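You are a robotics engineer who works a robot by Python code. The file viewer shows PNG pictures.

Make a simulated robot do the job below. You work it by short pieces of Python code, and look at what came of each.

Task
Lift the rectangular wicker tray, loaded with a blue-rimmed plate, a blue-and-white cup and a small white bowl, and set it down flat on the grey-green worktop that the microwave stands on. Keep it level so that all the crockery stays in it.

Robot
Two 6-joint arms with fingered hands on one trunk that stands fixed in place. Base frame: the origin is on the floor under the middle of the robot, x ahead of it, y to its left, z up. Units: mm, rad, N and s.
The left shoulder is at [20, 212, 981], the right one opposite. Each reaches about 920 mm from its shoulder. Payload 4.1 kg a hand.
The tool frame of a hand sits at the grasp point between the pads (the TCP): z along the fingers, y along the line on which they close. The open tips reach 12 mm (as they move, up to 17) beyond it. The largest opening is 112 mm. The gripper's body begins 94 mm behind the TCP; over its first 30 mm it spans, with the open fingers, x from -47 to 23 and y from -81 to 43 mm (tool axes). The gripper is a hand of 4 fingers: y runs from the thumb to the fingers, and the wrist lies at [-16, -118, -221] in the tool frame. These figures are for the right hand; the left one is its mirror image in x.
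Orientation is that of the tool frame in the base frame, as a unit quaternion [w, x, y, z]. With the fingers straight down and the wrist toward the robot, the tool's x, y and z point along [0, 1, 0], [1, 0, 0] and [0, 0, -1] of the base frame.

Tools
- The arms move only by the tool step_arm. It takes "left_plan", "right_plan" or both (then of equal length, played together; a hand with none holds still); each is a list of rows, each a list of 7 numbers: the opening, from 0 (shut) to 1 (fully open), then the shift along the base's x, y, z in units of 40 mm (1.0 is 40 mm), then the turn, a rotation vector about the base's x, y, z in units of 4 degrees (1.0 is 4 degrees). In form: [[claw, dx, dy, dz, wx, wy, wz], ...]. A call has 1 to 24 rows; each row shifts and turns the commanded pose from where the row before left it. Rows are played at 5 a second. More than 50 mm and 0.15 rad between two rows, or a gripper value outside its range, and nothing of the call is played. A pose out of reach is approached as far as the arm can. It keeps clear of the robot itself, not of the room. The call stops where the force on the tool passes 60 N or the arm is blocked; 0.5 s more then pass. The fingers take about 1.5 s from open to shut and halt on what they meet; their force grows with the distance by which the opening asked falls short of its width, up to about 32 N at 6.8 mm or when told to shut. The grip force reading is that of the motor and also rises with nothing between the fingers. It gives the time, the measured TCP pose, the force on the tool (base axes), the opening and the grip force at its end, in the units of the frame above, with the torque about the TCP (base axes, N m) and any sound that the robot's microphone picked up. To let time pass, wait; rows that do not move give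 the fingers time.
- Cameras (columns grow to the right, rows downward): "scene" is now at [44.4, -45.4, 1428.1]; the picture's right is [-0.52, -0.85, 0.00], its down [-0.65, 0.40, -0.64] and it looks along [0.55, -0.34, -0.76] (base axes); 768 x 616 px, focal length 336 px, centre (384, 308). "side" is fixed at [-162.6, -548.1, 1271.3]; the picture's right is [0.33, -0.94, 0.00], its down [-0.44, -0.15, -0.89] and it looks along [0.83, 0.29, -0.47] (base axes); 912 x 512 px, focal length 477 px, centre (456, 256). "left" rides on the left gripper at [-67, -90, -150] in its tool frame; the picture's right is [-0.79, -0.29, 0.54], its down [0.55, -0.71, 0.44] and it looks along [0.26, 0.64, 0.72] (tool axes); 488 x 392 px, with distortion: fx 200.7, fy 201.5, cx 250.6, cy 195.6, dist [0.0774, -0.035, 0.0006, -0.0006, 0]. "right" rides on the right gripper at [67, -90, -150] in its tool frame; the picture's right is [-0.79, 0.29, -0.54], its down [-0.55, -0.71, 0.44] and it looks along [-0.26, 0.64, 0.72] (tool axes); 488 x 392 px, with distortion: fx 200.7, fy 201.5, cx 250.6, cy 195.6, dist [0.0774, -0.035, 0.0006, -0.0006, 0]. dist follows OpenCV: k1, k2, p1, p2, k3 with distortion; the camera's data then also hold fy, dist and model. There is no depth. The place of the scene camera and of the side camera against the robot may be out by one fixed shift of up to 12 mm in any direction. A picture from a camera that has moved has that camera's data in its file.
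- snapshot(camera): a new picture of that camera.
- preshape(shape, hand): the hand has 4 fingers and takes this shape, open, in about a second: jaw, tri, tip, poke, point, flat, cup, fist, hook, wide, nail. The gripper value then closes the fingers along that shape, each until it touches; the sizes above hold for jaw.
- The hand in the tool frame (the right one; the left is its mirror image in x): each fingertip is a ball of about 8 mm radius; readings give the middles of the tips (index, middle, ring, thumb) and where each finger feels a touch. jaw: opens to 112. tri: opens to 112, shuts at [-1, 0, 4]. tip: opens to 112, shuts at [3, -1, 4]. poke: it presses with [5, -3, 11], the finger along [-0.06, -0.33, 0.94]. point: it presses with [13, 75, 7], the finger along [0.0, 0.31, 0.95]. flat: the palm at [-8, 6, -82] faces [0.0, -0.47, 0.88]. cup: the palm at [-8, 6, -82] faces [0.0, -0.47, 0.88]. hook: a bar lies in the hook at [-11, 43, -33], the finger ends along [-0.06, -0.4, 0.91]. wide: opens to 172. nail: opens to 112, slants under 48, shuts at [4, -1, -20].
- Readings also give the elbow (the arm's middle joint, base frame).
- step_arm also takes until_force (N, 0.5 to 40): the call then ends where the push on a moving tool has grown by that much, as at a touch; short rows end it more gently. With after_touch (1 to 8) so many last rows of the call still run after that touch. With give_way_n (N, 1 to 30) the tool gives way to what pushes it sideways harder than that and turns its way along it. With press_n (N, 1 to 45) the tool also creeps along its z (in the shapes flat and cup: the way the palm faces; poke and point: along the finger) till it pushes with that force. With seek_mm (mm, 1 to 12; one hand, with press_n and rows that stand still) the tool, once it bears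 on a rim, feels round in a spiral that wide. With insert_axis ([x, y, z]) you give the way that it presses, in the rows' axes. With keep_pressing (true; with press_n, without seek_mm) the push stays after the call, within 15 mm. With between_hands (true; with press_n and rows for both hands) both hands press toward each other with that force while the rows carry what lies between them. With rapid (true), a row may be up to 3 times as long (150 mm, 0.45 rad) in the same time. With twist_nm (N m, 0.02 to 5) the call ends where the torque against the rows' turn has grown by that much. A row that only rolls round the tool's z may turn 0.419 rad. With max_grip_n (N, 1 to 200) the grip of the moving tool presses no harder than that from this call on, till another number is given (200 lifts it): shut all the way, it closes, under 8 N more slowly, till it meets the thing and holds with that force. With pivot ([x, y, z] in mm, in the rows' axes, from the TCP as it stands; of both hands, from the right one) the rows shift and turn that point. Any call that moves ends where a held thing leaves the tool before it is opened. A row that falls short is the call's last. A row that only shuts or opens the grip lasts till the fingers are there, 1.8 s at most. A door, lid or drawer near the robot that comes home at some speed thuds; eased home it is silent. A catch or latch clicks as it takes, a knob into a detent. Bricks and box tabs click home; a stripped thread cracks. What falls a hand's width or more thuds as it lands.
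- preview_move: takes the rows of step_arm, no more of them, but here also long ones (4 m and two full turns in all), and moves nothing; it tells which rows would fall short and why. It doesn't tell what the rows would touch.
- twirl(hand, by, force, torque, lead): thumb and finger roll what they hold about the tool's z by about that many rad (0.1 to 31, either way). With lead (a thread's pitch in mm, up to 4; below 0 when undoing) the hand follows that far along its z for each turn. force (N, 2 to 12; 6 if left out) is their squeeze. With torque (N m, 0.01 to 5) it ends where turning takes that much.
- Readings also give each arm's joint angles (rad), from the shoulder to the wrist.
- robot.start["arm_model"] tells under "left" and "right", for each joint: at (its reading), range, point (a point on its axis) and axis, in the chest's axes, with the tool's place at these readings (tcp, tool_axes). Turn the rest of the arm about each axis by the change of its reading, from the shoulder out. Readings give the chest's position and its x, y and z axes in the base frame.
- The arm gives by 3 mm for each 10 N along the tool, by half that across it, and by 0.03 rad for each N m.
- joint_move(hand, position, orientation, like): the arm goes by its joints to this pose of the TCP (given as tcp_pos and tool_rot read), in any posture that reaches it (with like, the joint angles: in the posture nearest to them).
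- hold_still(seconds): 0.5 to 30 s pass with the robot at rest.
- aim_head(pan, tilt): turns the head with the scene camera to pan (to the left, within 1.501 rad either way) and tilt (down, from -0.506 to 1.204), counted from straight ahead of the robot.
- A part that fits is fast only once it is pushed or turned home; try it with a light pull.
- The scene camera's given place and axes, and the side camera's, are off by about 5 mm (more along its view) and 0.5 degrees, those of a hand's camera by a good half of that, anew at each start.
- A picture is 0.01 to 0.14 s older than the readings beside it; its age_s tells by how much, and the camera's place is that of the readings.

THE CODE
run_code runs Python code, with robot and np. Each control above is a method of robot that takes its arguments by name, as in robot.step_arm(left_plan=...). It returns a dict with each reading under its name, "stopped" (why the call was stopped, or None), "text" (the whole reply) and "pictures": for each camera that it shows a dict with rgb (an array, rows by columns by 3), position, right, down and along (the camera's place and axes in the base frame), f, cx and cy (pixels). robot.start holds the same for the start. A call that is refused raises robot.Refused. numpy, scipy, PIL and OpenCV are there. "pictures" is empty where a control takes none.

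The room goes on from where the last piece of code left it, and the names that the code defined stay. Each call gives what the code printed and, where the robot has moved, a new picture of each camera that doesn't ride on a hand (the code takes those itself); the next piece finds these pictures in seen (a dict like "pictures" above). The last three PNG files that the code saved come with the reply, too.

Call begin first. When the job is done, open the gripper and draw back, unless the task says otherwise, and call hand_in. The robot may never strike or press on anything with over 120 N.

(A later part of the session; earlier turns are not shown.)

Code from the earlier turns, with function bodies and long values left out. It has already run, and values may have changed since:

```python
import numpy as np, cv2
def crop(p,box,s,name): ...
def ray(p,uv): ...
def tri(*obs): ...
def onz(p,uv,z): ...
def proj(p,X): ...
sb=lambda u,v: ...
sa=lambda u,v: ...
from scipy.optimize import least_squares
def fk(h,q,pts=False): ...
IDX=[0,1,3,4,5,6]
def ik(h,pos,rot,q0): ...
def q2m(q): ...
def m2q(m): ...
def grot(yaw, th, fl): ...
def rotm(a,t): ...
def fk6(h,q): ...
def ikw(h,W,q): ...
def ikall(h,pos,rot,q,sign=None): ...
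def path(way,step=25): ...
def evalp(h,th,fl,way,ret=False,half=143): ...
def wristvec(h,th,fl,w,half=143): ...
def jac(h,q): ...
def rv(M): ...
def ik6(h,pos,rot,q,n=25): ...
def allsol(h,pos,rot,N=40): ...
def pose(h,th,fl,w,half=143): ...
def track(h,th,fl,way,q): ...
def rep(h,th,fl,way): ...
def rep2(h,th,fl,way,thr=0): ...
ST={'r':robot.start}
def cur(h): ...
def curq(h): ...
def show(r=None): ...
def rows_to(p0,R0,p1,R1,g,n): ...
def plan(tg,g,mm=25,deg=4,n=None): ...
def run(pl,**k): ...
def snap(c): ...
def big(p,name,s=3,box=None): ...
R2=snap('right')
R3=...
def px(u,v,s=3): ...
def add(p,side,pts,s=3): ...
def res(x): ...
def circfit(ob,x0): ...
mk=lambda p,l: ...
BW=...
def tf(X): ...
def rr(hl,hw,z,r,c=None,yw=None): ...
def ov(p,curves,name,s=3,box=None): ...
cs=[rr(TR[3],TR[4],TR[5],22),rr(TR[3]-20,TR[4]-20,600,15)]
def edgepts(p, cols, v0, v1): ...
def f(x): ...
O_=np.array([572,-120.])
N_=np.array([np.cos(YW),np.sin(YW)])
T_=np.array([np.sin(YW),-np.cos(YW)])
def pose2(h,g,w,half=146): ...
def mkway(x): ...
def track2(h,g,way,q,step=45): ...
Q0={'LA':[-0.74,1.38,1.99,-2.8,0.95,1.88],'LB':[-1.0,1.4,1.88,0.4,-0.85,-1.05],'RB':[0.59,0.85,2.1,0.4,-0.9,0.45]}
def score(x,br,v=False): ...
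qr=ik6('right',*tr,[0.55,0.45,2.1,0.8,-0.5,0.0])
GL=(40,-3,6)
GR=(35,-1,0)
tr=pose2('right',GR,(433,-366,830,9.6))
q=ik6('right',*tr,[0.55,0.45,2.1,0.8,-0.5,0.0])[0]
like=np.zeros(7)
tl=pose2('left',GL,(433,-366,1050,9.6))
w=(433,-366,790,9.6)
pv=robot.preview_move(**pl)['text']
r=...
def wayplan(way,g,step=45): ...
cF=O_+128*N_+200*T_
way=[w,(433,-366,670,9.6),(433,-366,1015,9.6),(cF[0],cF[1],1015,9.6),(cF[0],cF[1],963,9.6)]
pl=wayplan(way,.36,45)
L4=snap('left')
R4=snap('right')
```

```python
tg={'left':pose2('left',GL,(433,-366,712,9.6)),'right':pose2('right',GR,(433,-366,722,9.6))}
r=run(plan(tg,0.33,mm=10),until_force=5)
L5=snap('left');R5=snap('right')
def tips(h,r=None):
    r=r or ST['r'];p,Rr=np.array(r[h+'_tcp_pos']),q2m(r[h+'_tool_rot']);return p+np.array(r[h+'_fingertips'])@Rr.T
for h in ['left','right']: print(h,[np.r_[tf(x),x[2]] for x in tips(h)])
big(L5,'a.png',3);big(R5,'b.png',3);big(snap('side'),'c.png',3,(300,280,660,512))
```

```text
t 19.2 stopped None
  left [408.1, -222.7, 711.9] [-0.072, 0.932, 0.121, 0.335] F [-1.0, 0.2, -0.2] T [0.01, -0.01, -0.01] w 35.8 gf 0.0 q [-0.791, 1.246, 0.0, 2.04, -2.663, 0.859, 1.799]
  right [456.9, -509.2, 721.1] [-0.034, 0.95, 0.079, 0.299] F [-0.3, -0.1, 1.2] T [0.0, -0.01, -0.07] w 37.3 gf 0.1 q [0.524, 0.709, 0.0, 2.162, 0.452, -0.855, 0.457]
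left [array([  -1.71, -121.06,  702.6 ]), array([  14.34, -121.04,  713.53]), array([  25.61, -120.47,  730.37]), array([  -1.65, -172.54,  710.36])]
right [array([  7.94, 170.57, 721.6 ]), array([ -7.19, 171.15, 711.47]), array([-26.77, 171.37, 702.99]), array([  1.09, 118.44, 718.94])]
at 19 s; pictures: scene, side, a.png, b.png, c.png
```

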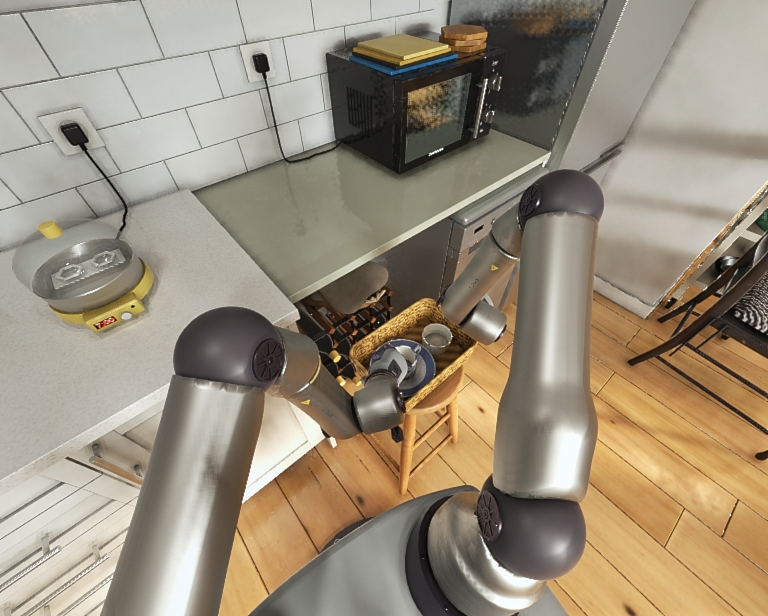

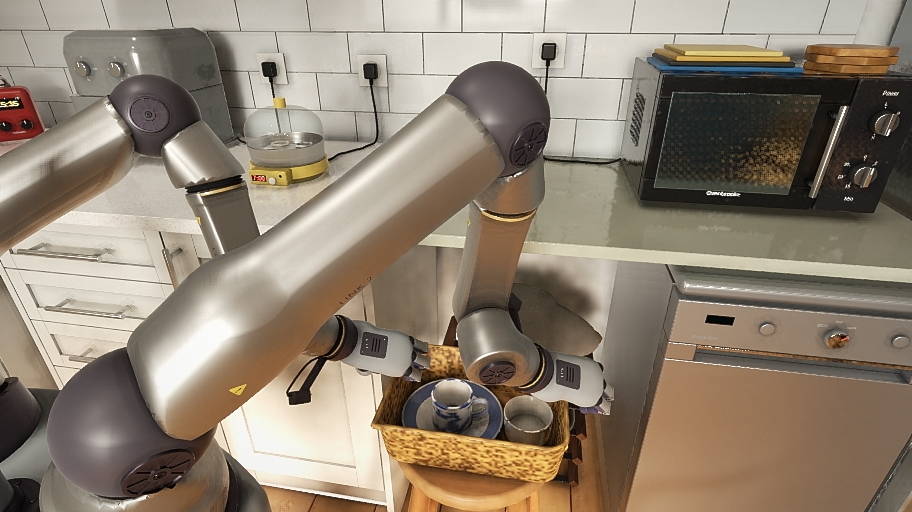

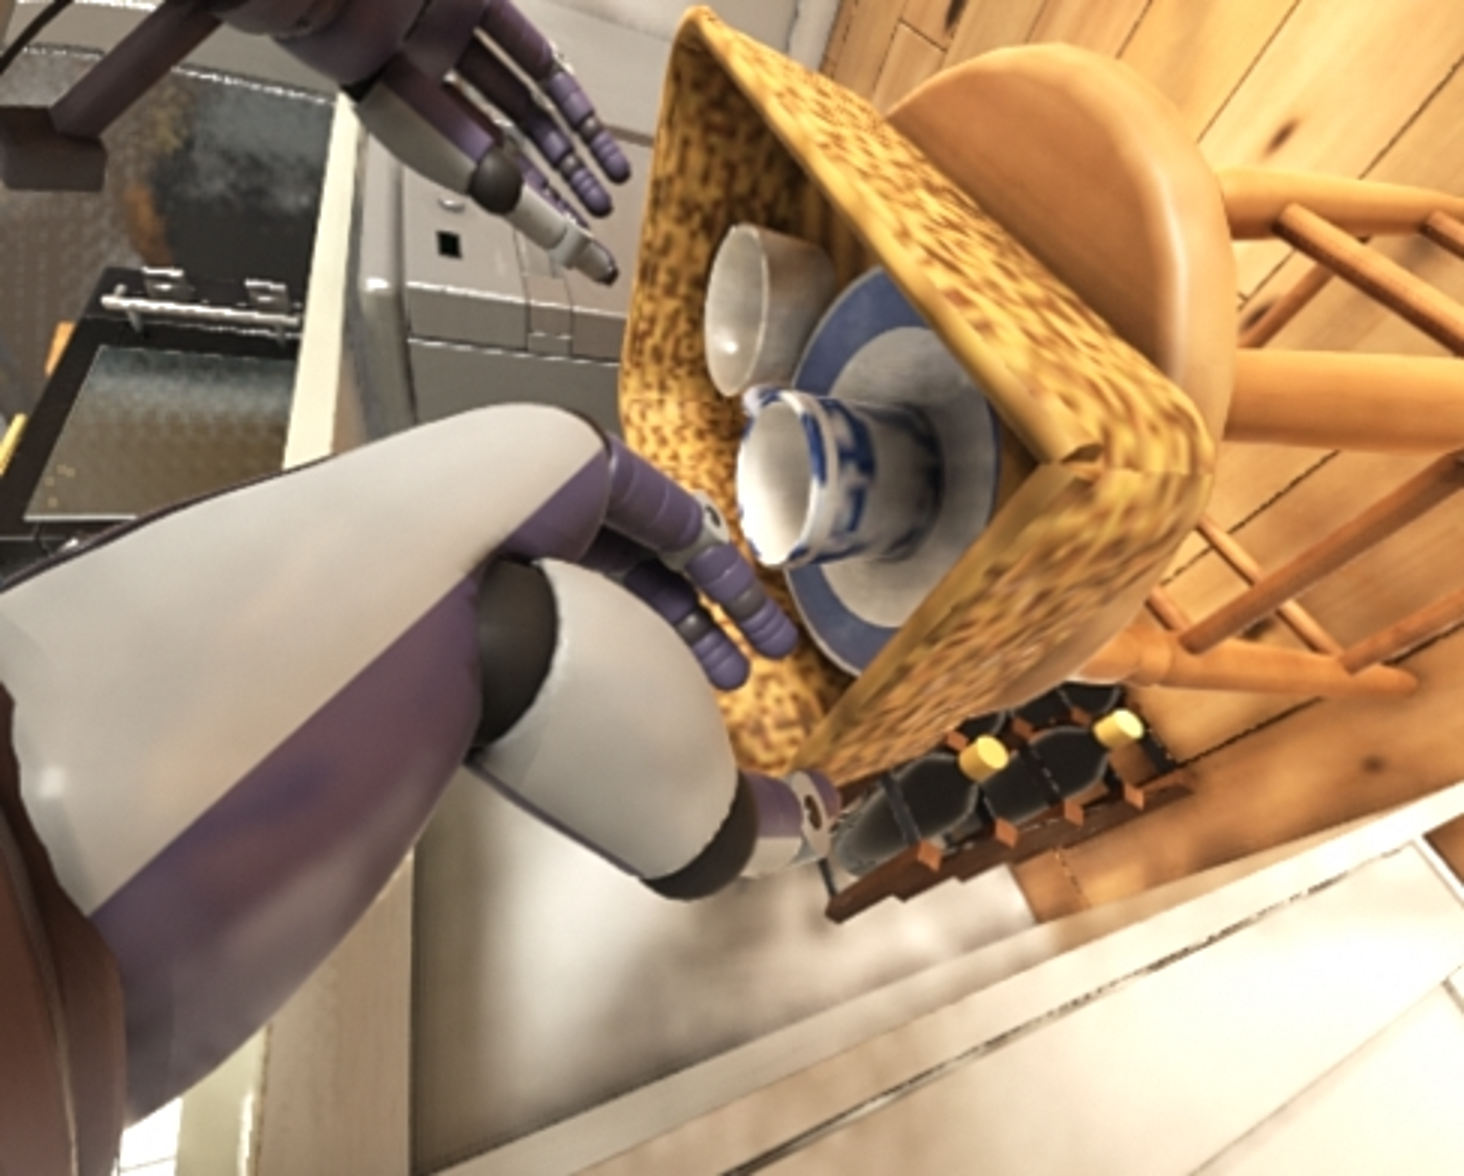

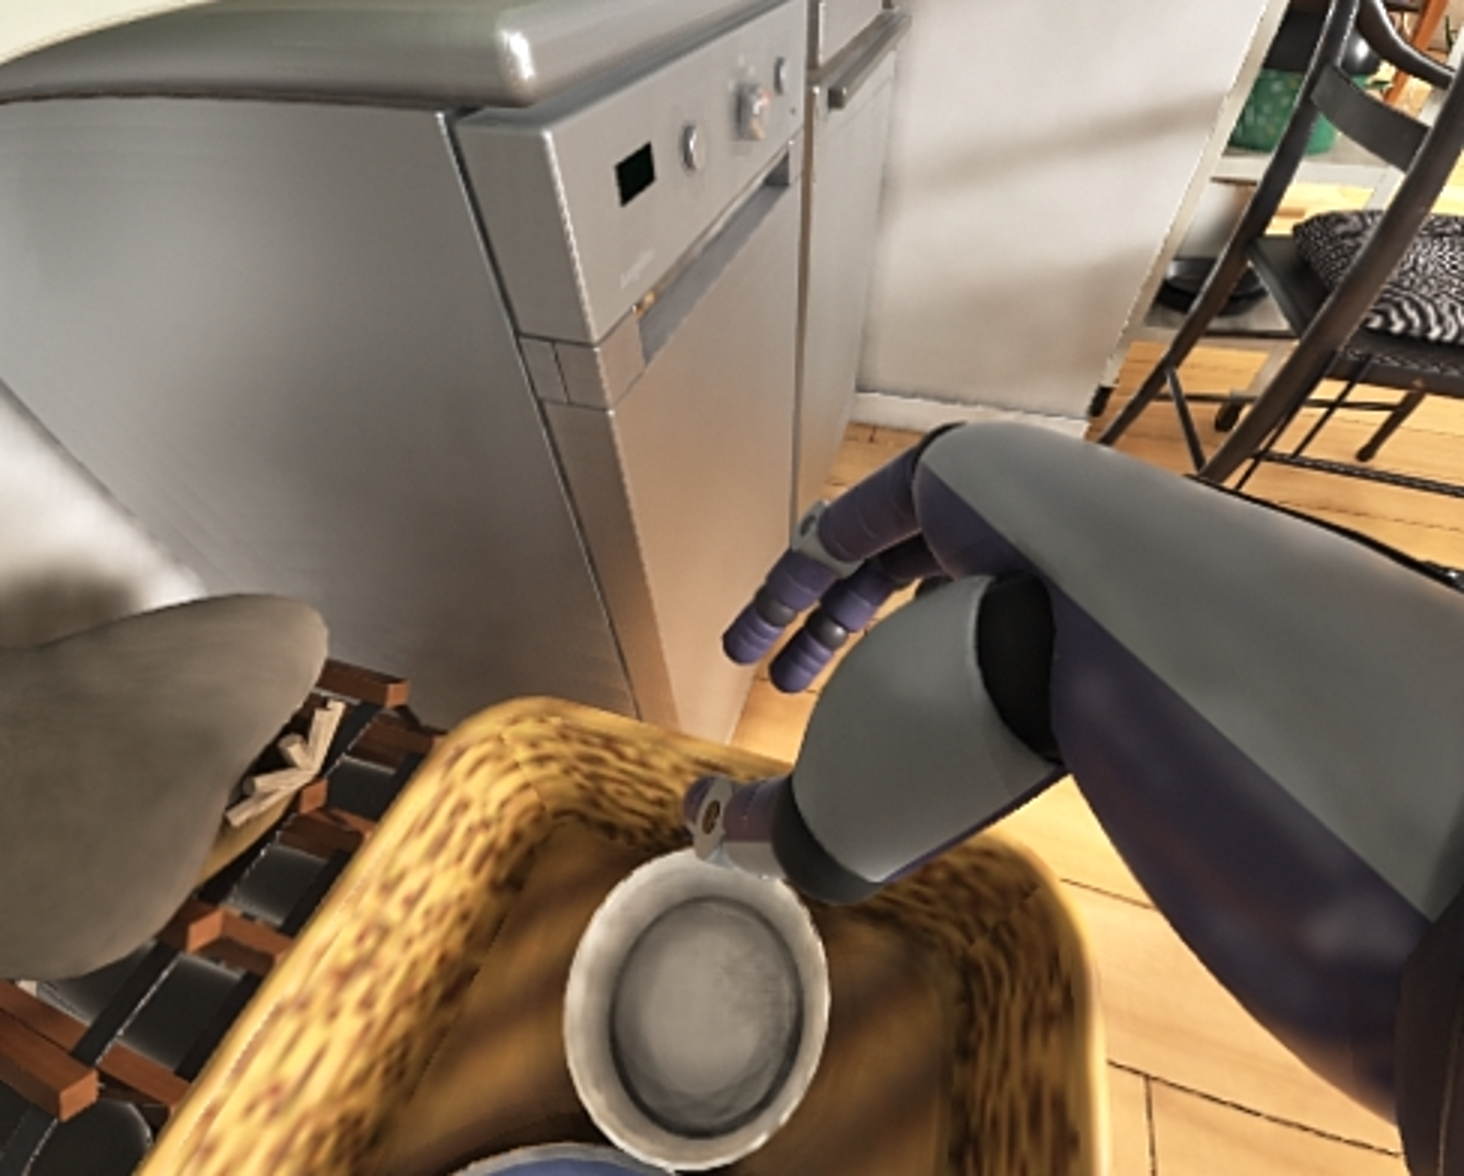

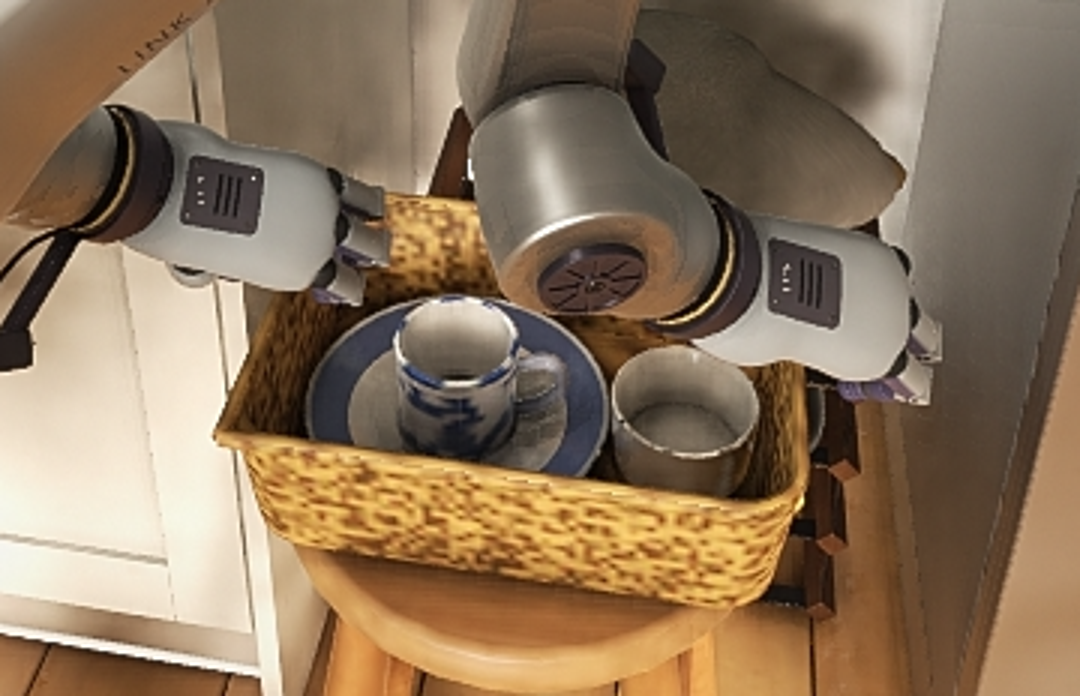

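```python
ob2=[(R5,px(*q)) for q in [(600,712),(700,737),(780,762)]]+[(L5,px(*q)) for q in [(662,110),(648,190),(632,290)]]+[(R3,px(*q)) for q in [(600,560),(610,680),(615,780)]]
def f(x):
    return [tf(onz(p,uv,x[1]))[1]-x[0] for p,uv in ob2]
s=least_squares(f,[152,688],diff_step=1e-2);print(s.x,np.round(s.fun,1))
B2=circfit(mk(R5,[(690,848),(829,990),(690,1170),(565,1020)])+mk(L5,[(745,225),(705,320),(730,395),(768,300)])+mk(R4,[(718,903),(820,1025),(710,1167),(610,1040)])+mk(R3,[(495,602),(569,672),(485,748),(411,682)]),BW);print(tf(B2))
# left rim: top edge in L5 against outline in R2
for z in [684,687,690,693]: print(z,[tf(onz(L5,px(*q),z))[1] for q in [(1000,505),(930,595),(850,690)]],[tf(onz(R2,px(*q),z))[1] for q in [(283,560),(281,700),(280,850),(305,600),(303,800)]])
# bottom of tray
print('bottom near edge', [onz(L5,px(*q),z).tolist()+tf(onz(L5,px(*q),z)).tolist() for q in [(1000,232),(1120,340)] for z in [590,600]])
```

```text
[151.92 687.26] [-2.6 -1.9 -3.  -3.8  0.5  4.   3.5  2.5  0.4]
[ 447.25 -453.19  649.03   42.34] 2.3
[-0.81 88.16]
684 [np.float64(-145.97671960500688), np.float64(-147.09702258083476), np.float64(-146.70576307484566)] [np.float64(-153.48098499436398), np.float64(-154.02253930639623), np.float64(-153.77373421713392), np.float64(-145.76983883302958), np.float64(-146.2780260670916)]
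687 [np.float64(-148.03690275610322), np.float64(-148.99500023897764), np.float64(-148.7389143597027)] [np.float64(-153.30208166690764), np.float64(-153.84204502824832), np.float64(-153.60834682279722), np.float64(-145.75473194921835), np.float64(-146.24463039808595)]
690 [np.float64(-149.99848985087422), np.float64(-150.99157395344585), np.float64(-150.6734695882344)] [np.float64(-153.20507656127387), np.float64(-153.76014680642575), np.float64(-153.44295942846054), np.float64(-145.64102900908176), np.float64(-146.21123472908027)]
693 [np.float64(-151.94337911114238), np.float64(-153.0048455024169), np.float64(-152.70662087309148)] [np.float64(-153.1247692901429), np.float64(-153.59635036278067), np.float64(-153.37616809044923), np.float64(-145.62592212527053), np.float64(-146.06254516924645)]
bottom near edge [[339.7, -379.0, 590.0, -94.45918732041378, -2.952784430039731], [334.9, -369.0, 600.0, -97.52201457374902, -13.613886118712763], [327.2, -304.6, 590.0, -94.36050549098222, -78.39547964897088], [323.0, -298.3, 600.0, -97.44957628296979, -85.30834024658814]]
at 19 s; pictures: none, as the robot has not moved
```

```python
tg={'left':pose2('left',GL,(433,-366,657,9.6),147),'right':pose2('right',GR,(433,-366,667,9.6),147)}
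r=run(plan(tg,0.33,mm=5),until_force=4)
for h in ['left','right']: print(h,[np.r_[tf(x),x[2]] for x in tips(h)])
print(r['text'])
L6=snap('left');R6=snap('right')
big(L6,'a.png',3);big(R6,'b.png',3);big(snap('side'),'c.png',3,(300,280,660,512))
```

```text
t 21.8 stopped None
  left [408.2, -221.9, 656.8] [-0.071, 0.932, 0.118, 0.336] F [-0.1, -1.6, 0.3] T [0.0, 0.0, -0.01] w 35.8 gf 0.0 q [-0.744, 1.384, 0.0, 1.972, -2.735, 0.925, 1.827]
  right [457.5, -513.0, 667.3] [-0.033, 0.95, 0.075, 0.3] F [0.6, 0.4, 0.4] T [-0.02, -0.01, -0.03] w 37.3 gf 0.2 q [0.564, 0.862, 0.0, 2.105, 0.382, -0.941, 0.518]
left [array([  -1.62, -121.84,  647.49]), array([  14.41, -121.71,  658.46]), array([  25.65, -121.07,  675.31]), array([  -1.24, -173.32,  655.26])]
right [array([  7.69, 174.49, 667.81]), array([ -7.43, 174.94, 657.65]), array([-27.  , 175.  , 649.14]), array([  1.28, 122.3 , 665.15])]
t: 21.8
left_tcp_pos: [408.2, -221.9, 656.8]
left_tool_rot: [-0.071, 0.932, 0.118, 0.336]
left_contact_force: [-0.1, -1.6, 0.3]
left_torque: [0.0, 0.0, -0.01]
left_width: 35.8
left_finger_force: 0.0
left_shape: jaw
left_fingertips: [[-7.8, 24.8, 3.9], [11.5, 26.0, 5.7], [30.9, 26.9, -0.1], [-0.2, -26.7, 3.7]]
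left_joint angles: [-0.744, 1.384, 0.0, 1.972, -2.735, 0.925, 1.827]
left_elbow: [295.9, -13.0, 1097.6]
right_tcp_pos: [457.5, -513.0, 667.3]
right_tool_rot: [-0.033, 0.95, 0.075, 0.3]
right_contact_force: [0.6, 0.4, 0.4]
right_torque: [-0.02, -0.01, -0.03]
right_width: 37.3
right_finger_force: 0.2
right_shape: jaw
right_fingertips: [[7.5, 25.6, 4.1], [-10.7, 26.3, 3.7], [-31.6, 26.6, -0.6], [0.0, -26.5, 3.2]]
right_joint angles: [0.564, 0.862, 0.0, 2.105, 0.382, -0.941, 0.518]
right_elbow: [277.8, -438.0, 1125.6]
left joints allow a turn about the tool's z of: [0.698, -0.873]
right joints allow a turn about the tool's z of: [1.745, -3.665]
chest position: [0.0, 0.7, 980.9]
chest axes: [[1.0, 0.0, 0.0], [0.0, 1.0, 0.0], [0.0, 0.0, 1.0]]
head pan, tilt: [-0.548, 0.871]
at 22 s; pictures: scene, side, a.png, b.png, c.png
```

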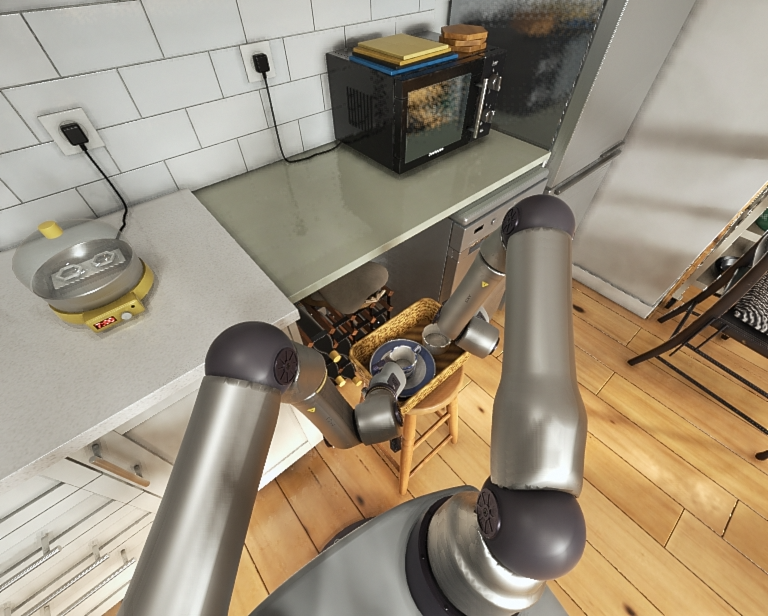

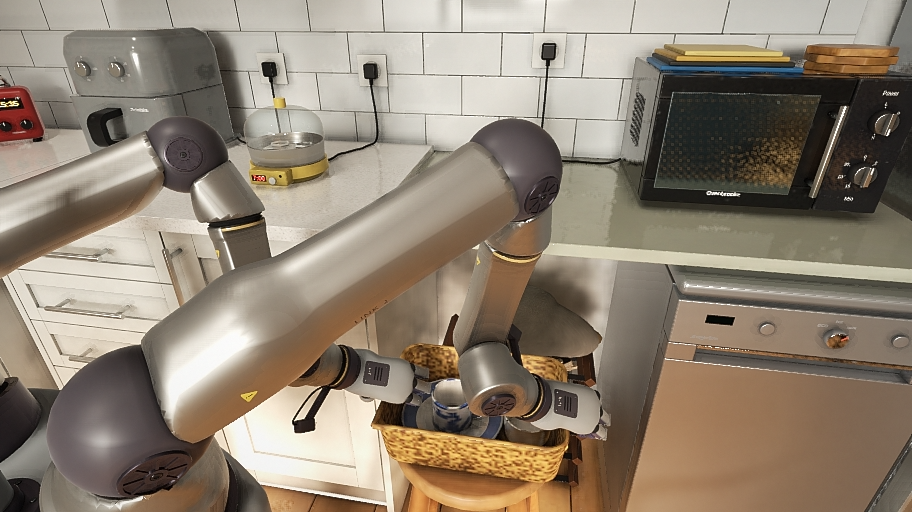

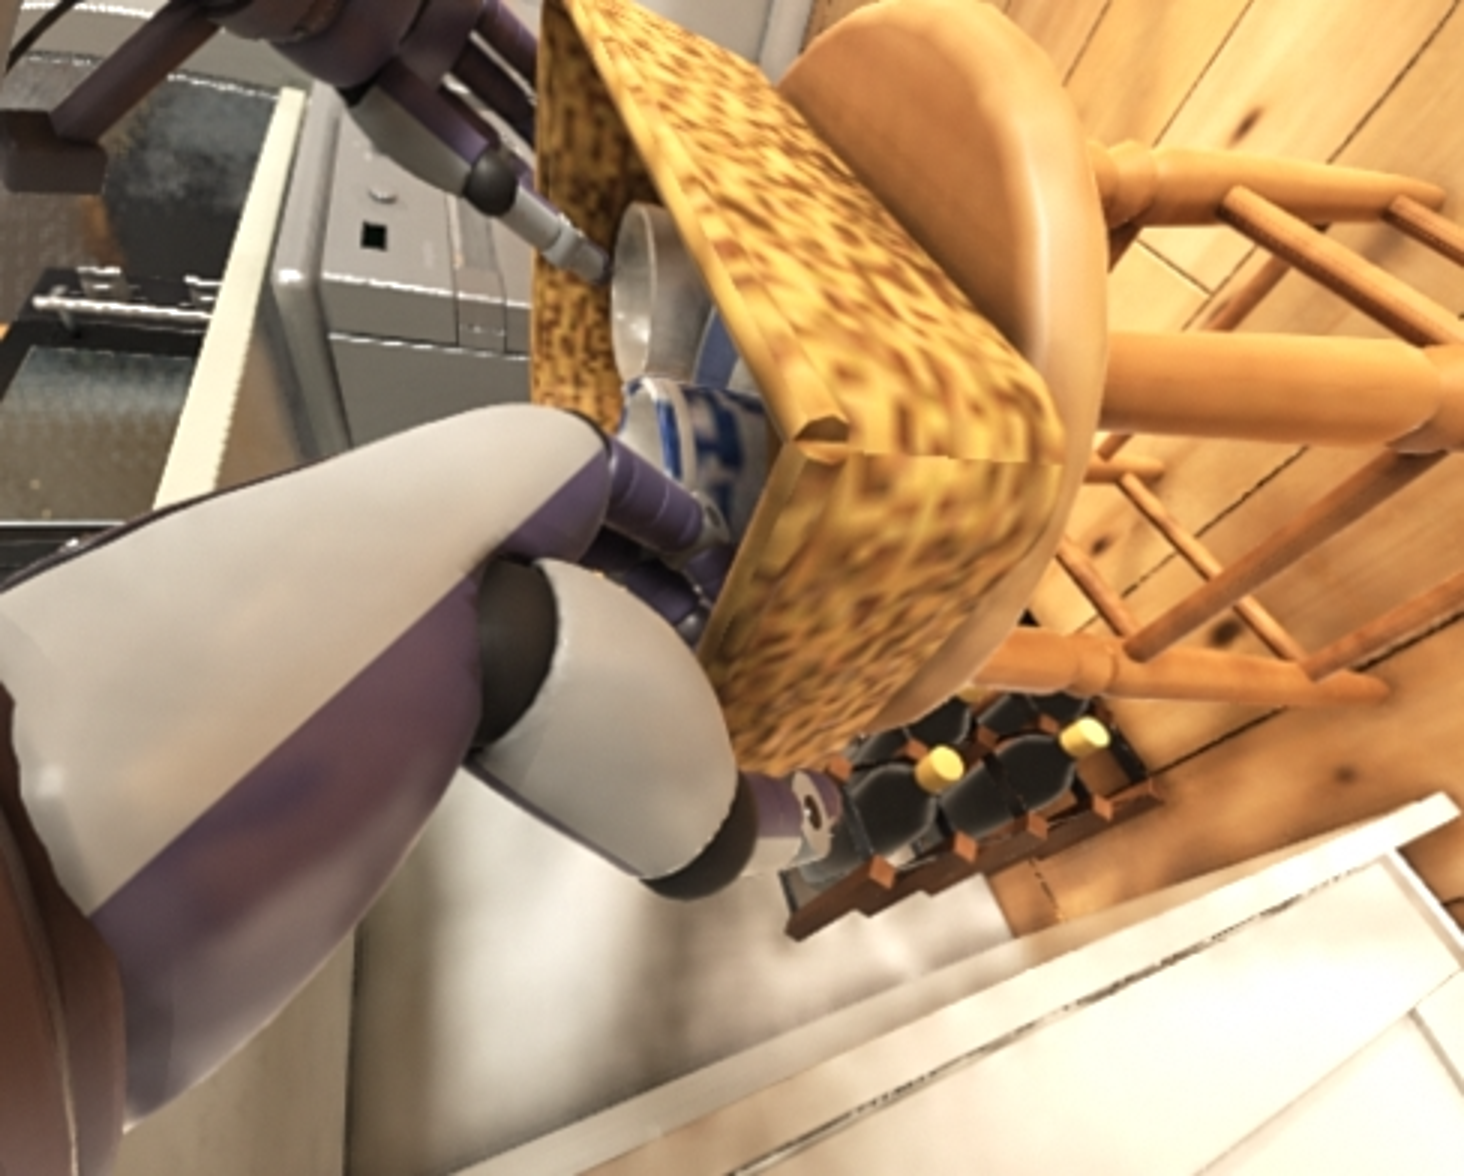

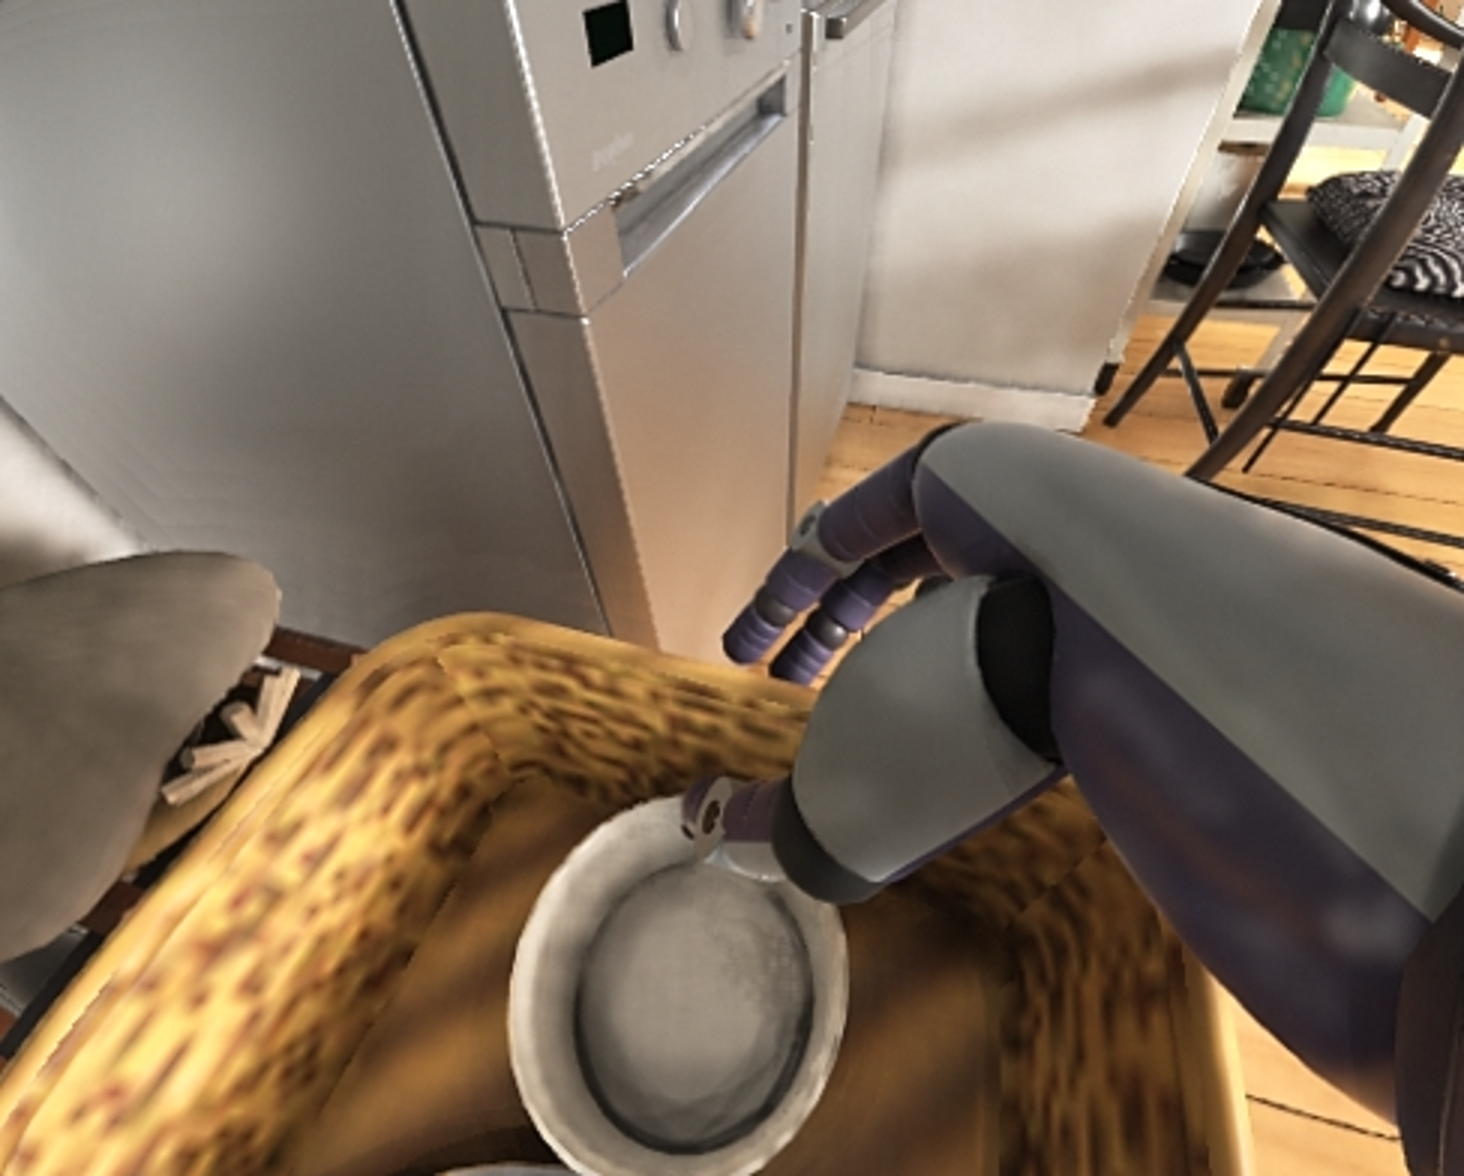

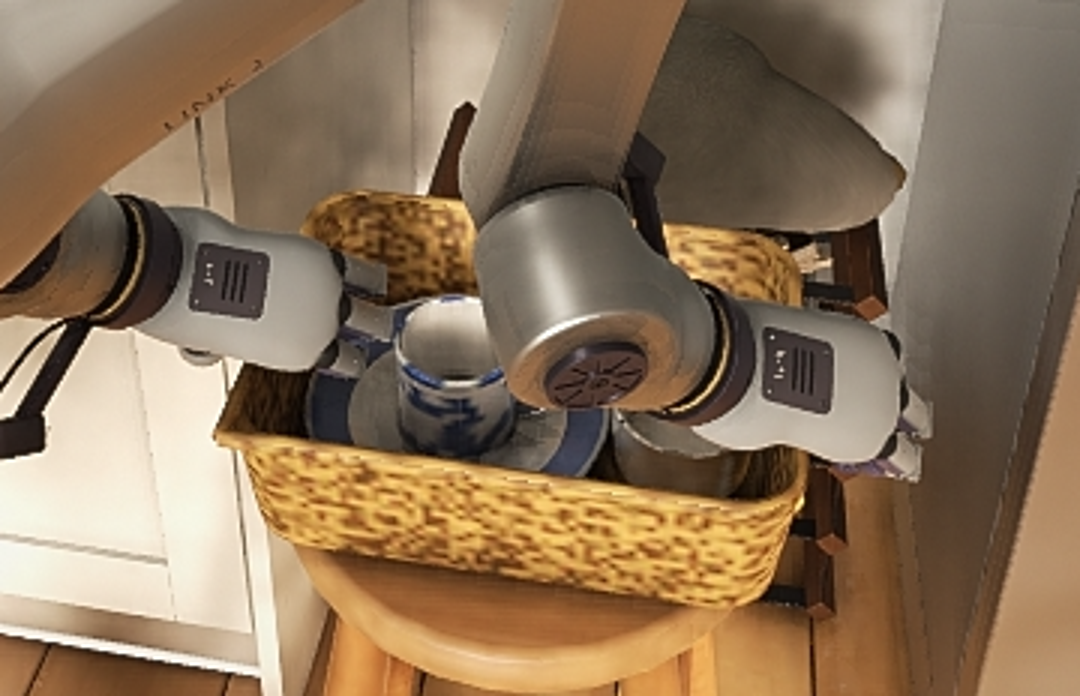

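```python
def grip(g,n=2):
    rows=[[g,0,0,0,0,0,0]]*n
    r=robot.step_arm(left_plan=rows,right_plan=rows);ST['r']=r;show()
    for h in ['left','right']: print(h,[np.r_[tf(x),x[2]] for x in tips(h)],{k:v for k,v in r.items() if k.startswith(h) and ('touch' in k or 'feel' in k)})
    return r
r=grip(0.17);r=grip(0.1);
r=grip(0,4);print(r['text'])
L7=snap('left');R7=snap('right')
big(L7,'a.png',3);big(R7,'b.png',3)
```

```text
t 23.5 stopped None
  left [408.3, -222.4, 657.3] [-0.07, 0.932, 0.118, 0.336] F [0.4, -1.2, -0.3] T [-0.02, 0.02, 0.0] w 19.8 gf 0.0 q [-0.745, 1.384, 0.0, 1.972, -2.735, 0.923, 1.827]
  right [458.5, -512.1, 667.0] [-0.034, 0.951, 0.074, 0.3] F [-1.2, 0.5, 0.6] T [0.0, -0.02, 0.0] w 17.3 gf 3.4 q [0.562, 0.862, 0.0, 2.107, 0.384, -0.942, 0.52]
left [array([  -2.94, -128.09,  648.66]), array([  11.83, -129.07,  661.2 ]), array([  23.52, -129.54,  675.58]), array([  -0.26, -164.84,  655.93])] {'left_touch': [[-8.1, 11.4, 5.7], [11.2, 11.0, 5.9], None, None]}
right [array([  7.59, 159.88, 667.8 ]), array([ -6.78, 162.  , 658.27]), array([-23.73, 159.53, 649.93]), array([  1.92, 136.1 , 665.78])] {'right_touch': [None, None, None, [0.4, -4.8, 2.2]]}
t 24.9 stopped stopped in row 2 (right hand): the held thing left the tool; the commanded pose is now the measured one
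  left [409.9, -223.7, 658.0] [-0.068, 0.933, 0.113, 0.335] F [0.6, -1.8, -0.6] T [-0.07, 0.03, -0.16] w 13.0 gf 26.5 q [-0.742, 1.384, 0.0, 1.969, -2.747, 0.92, 1.827]
  right [458.2, -510.5, 666.5] [-0.034, 0.951, 0.076, 0.299] F [0.0, 0.8, -0.3] T [0.0, 0.01, 0.02] w 11.5 gf 0.1 q [0.562, 0.864, 0.0, 2.107, 0.384, -0.941, 0.518]
left [array([  -0.56, -130.1 ,  649.4 ]), array([  12.48, -130.53,  662.48]), array([  25.52, -132.01,  676.61]), array([   0.08, -150.53,  657.9 ])] {'left_touch': [[-7.1, 9.5, 4.5], [11.1, 9.2, 4.8], [29.7, 7.8, 0.4], [-1.5, -0.5, -0.7]]}
right [array([  8.29, 159.81, 666.65]), array([ -6.64, 158.47, 656.09]), array([-24.38, 160.3 , 649.13]), array([  2.58, 129.54, 663.79])] {}
t 26.0 stopped None
  left [409.8, -223.9, 658.1] [-0.067, 0.932, 0.114, 0.336] F [-0.1, -3.3, 1.5] T [-0.04, 0.0, -0.14] w 11.0 gf 32.1 q [-0.742, 1.384, 0.0, 1.969, -2.749, 0.922, 1.827]
  right [458.2, -510.4, 666.4] [-0.033, 0.95, 0.078, 0.299] F [0.2, -2.4, 0.3] T [-0.16, -0.01, 0.06] w 0.0 gf 32.0 q [0.562, 0.864, 0.0, 2.107, 0.38, -0.942, 0.518]
left [array([  -1.53, -132.  ,  649.99]), array([  13.01, -132.01,  661.31]), array([  25.36, -131.91,  676.8 ]), array([  -0.06, -150.35,  657.98])] {'left_touch': [[-6.7, 8.0, 5.6], [10.6, 8.0, 4.9], [29.2, 6.6, 0.6], [-0.8, -0.4, -1.1]]}
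right [array([  8.93, 155.19, 666.7 ]), array([ -6.16, 154.64, 656.87]), array([-22.74, 152.74, 649.2 ]), array([  1.92, 136.55, 664.43])] {'right_touch': [[7.4, 2.7, 5.5], [-10.9, 2.6, 3.6], [-28.5, 2.3, 0.8], [-0.2, -5.3, 3.3]]}
t: 26.0
left_tcp_pos: [409.8, -223.9, 658.1]
left_tool_rot: [-0.067, 0.932, 0.114, 0.336]
left_contact_force: [-0.1, -3.3, 1.5]
left_mean force: [-0.05, -1.89, 0.3]
left_torque: [-0.04, 0.0, -0.14]
left_width: 11.0
left_finger_force: 32.1
left_shape: jaw
left_fingertips: [[-7.3, 12.3, 3.7], [11.1, 13.1, 4.3], [30.5, 13.6, 0.3], [-0.3, -6.2, 0.3]]
left_touch: [[-6.7, 8.0, 5.6], [10.6, 8.0, 4.9], [29.2, 6.6, 0.6], [-0.8, -0.4, -1.1]]
left_joint angles: [-0.742, 1.384, 0.0, 1.969, -2.749, 0.922, 1.827]
left_elbow: [296.8, -13.7, 1097.9]
right_tcp_pos: [458.2, -510.4, 666.4]
right_tool_rot: [-0.033, 0.95, 0.078, 0.299]
right_contact_force: [0.2, -2.4, 0.3]
right_mean force: [0.32, -0.56, 0.25]
right_torque: [-0.16, -0.01, 0.06]
right_width: 0.0
right_finger_force: 32.0
right_shape: jaw
right_fingertips: [[7.2, 8.8, 4.5], [-10.8, 8.4, 3.9], [-28.8, 6.6, 0.7], [0.0, -9.8, 2.6]]
right_touch: [[7.4, 2.7, 5.5], [-10.9, 2.6, 3.6], [-28.5, 2.3, 0.8], [-0.2, -5.3, 3.3]]
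right_joint angles: [0.562, 0.864, 0.0, 2.107, 0.38, -0.942, 0.518]
right_elbow: [280.8, -441.4, 1126.0]
left joints allow a turn about the tool's z of: [0.698, -0.873]
right joints allow a turn about the tool's z of: [1.745, -3.665]
chest position: [0.0, 0.7, 980.9]
chest axes: [[1.0, 0.0, 0.0], [0.0, 1.0, 0.0], [0.0, 0.0, 1.0]]
head pan, tilt: [-0.548, 0.871]
at 26 s; pictures: scene, side, a.png, b.png
```

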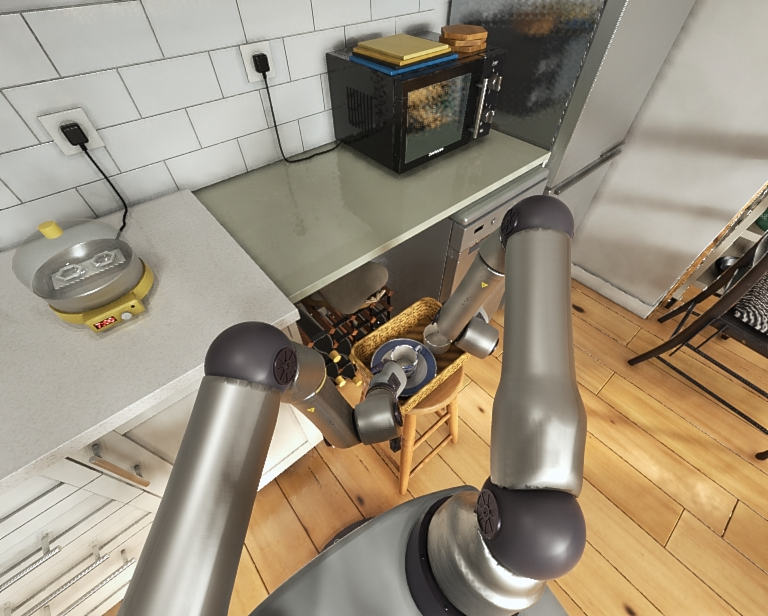

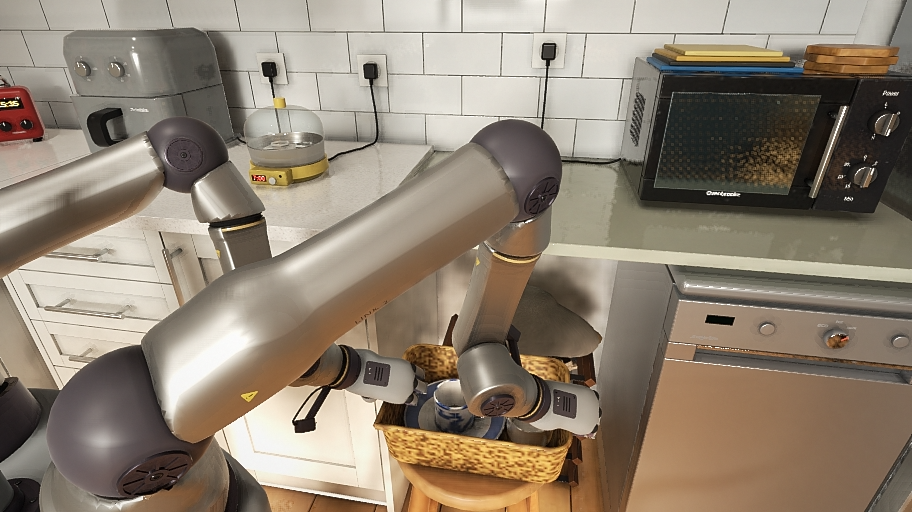

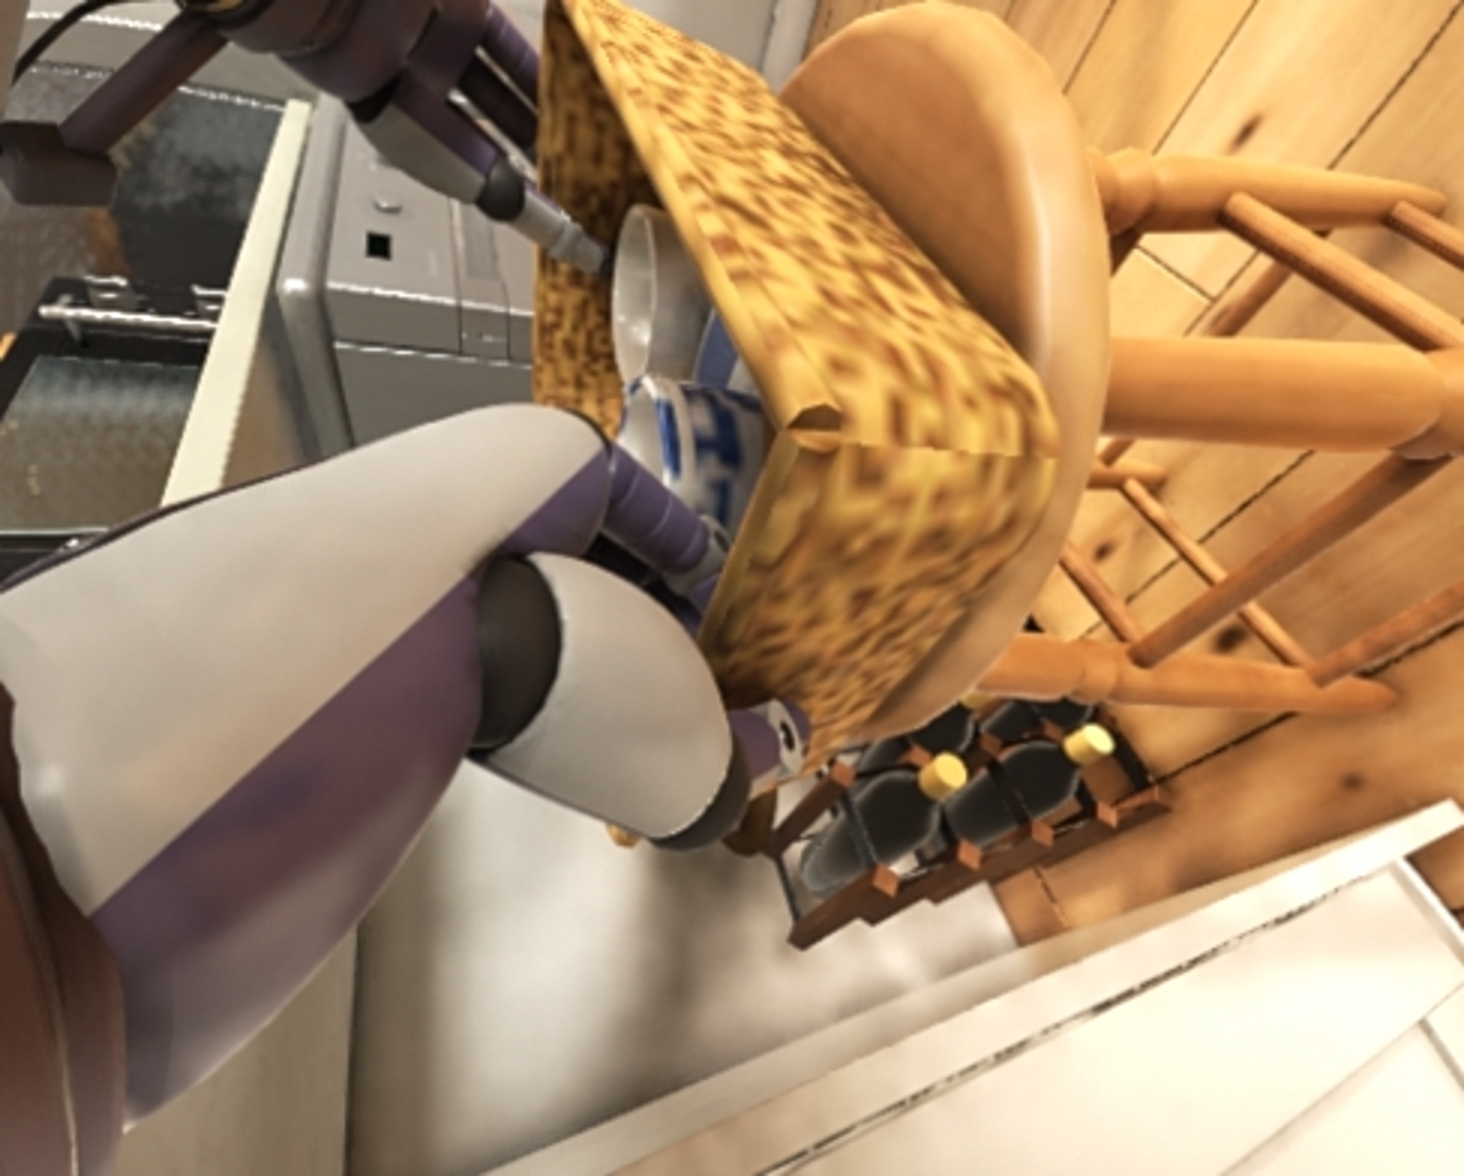

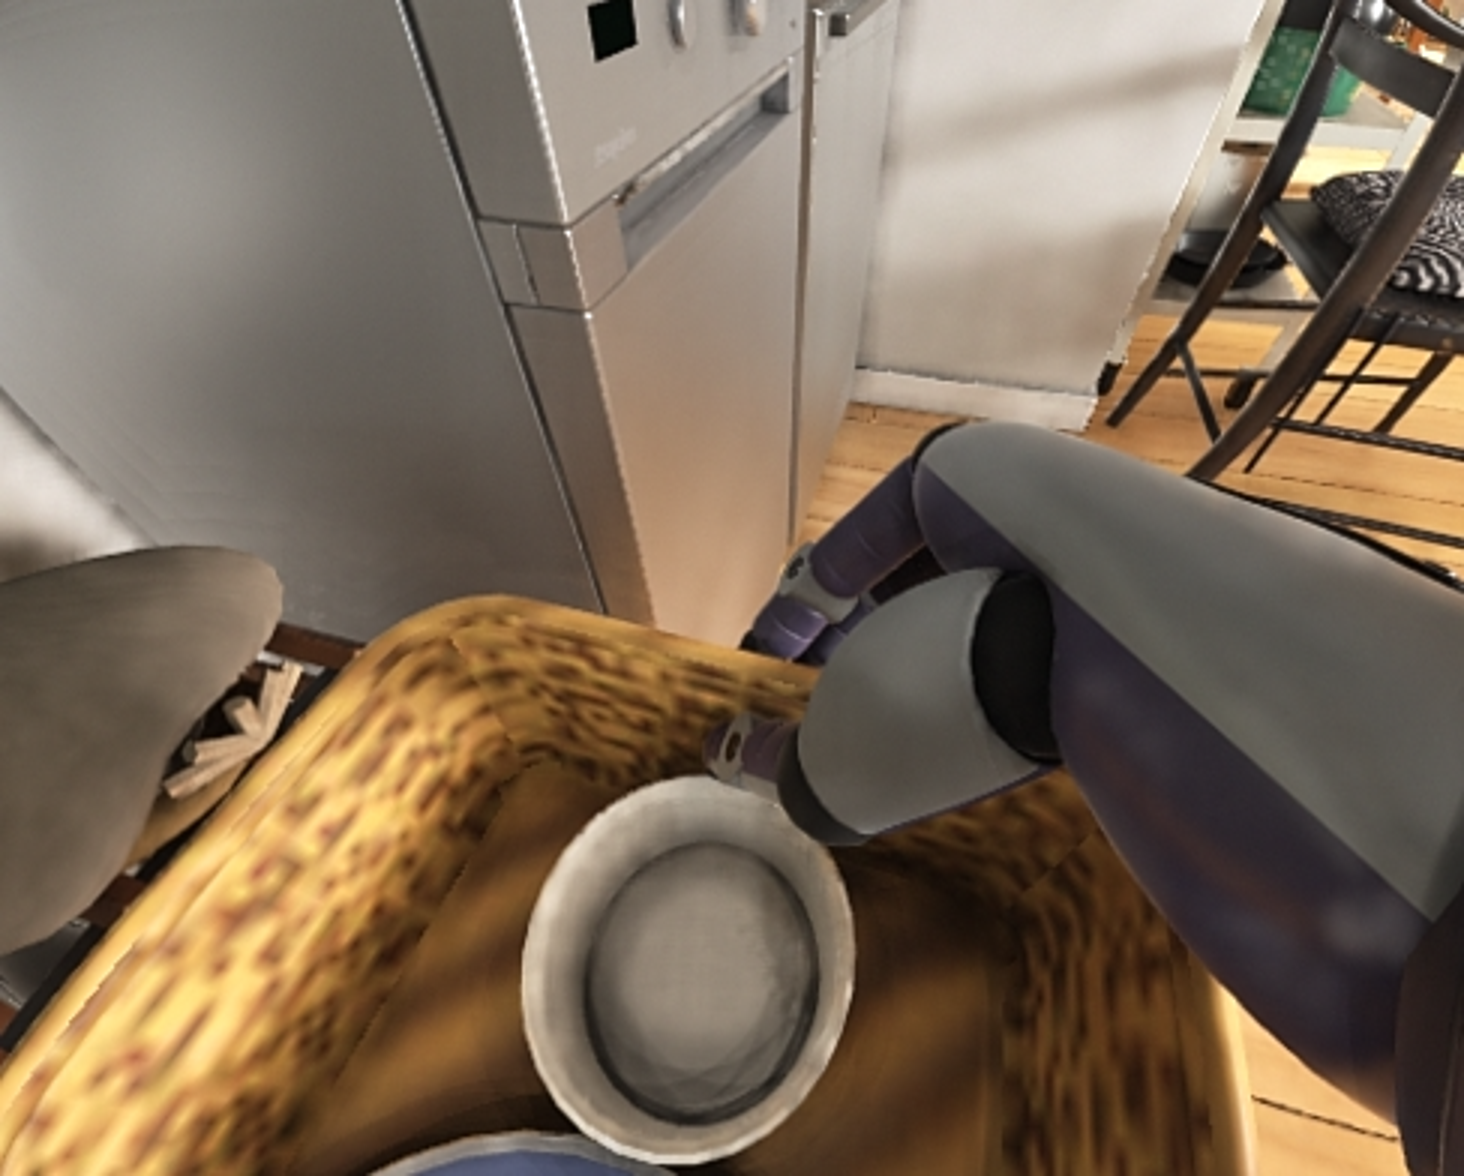

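```python
def both(d,n,g=0,still=2,**k):
    rows=[[g]+(np.array(d,float)/40/n).tolist()+[0,0,0] for _ in range(n)]+[[g,0,0,0,0,0,0]]*still
    r=robot.step_arm(left_plan=rows,right_plan=rows,**k);ST['r']=r;show()
    for h in ['left','right']: print('  ',h,'meanF',r.get(h+'_mean force'),'touch',r.get(h+'_touch'))
    print('   span',np.round(cur('right')[0]-cur('left')[0],1),[l for l in r['text'].split('\n') if 'sound' in l or 'hear' in l])
    return r
print('span',cur('right')[0]-cur('left')[0])
r=both([0,0,20],10,still=3)
L8=snap('left');R8=snap('right')
big(L8,'a.png',2);big(R8,'b.png',2);big(snap('side'),'c.png',3,(300,280,660,512))
```

```text
span [  48.4 -286.5    8.3]
t 28.8 stopped None
  left [409.3, -223.2, 676.9] [-0.069, 0.933, 0.115, 0.335] F [-0.9, 0.4, -4.5] T [0.01, 0.01, -0.15] w 10.9 gf 31.8 q [-0.757, 1.333, 0.0, 1.997, -2.724, 0.897, 1.819]
  right [457.2, -510.0, 685.9] [-0.035, 0.95, 0.077, 0.3] F [0.3, 0.1, -3.9] T [-0.07, -0.07, 0.06] w 0.0 gf 31.8 q [0.546, 0.808, 0.0, 2.129, 0.407, -0.913, 0.499]
   left meanF [-0.39, -0.75, -4.28] touch [[-7.2, 7.2, 5.2], [11.7, 8.3, 5.9], [29.8, 7.5, 0.7], [-1.2, -1.3, -0.2]]
   right meanF [-0.1, 0.38, -4.06] touch [[6.6, 3.3, 5.5], [-11.4, 2.0, 4.6], [-29.4, 2.8, 0.0], [0.0, -4.5, 2.8]]
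   span [  47.9 -286.8    9. ] []
at 29 s; pictures: scene, side, a.png, b.png, c.png
```

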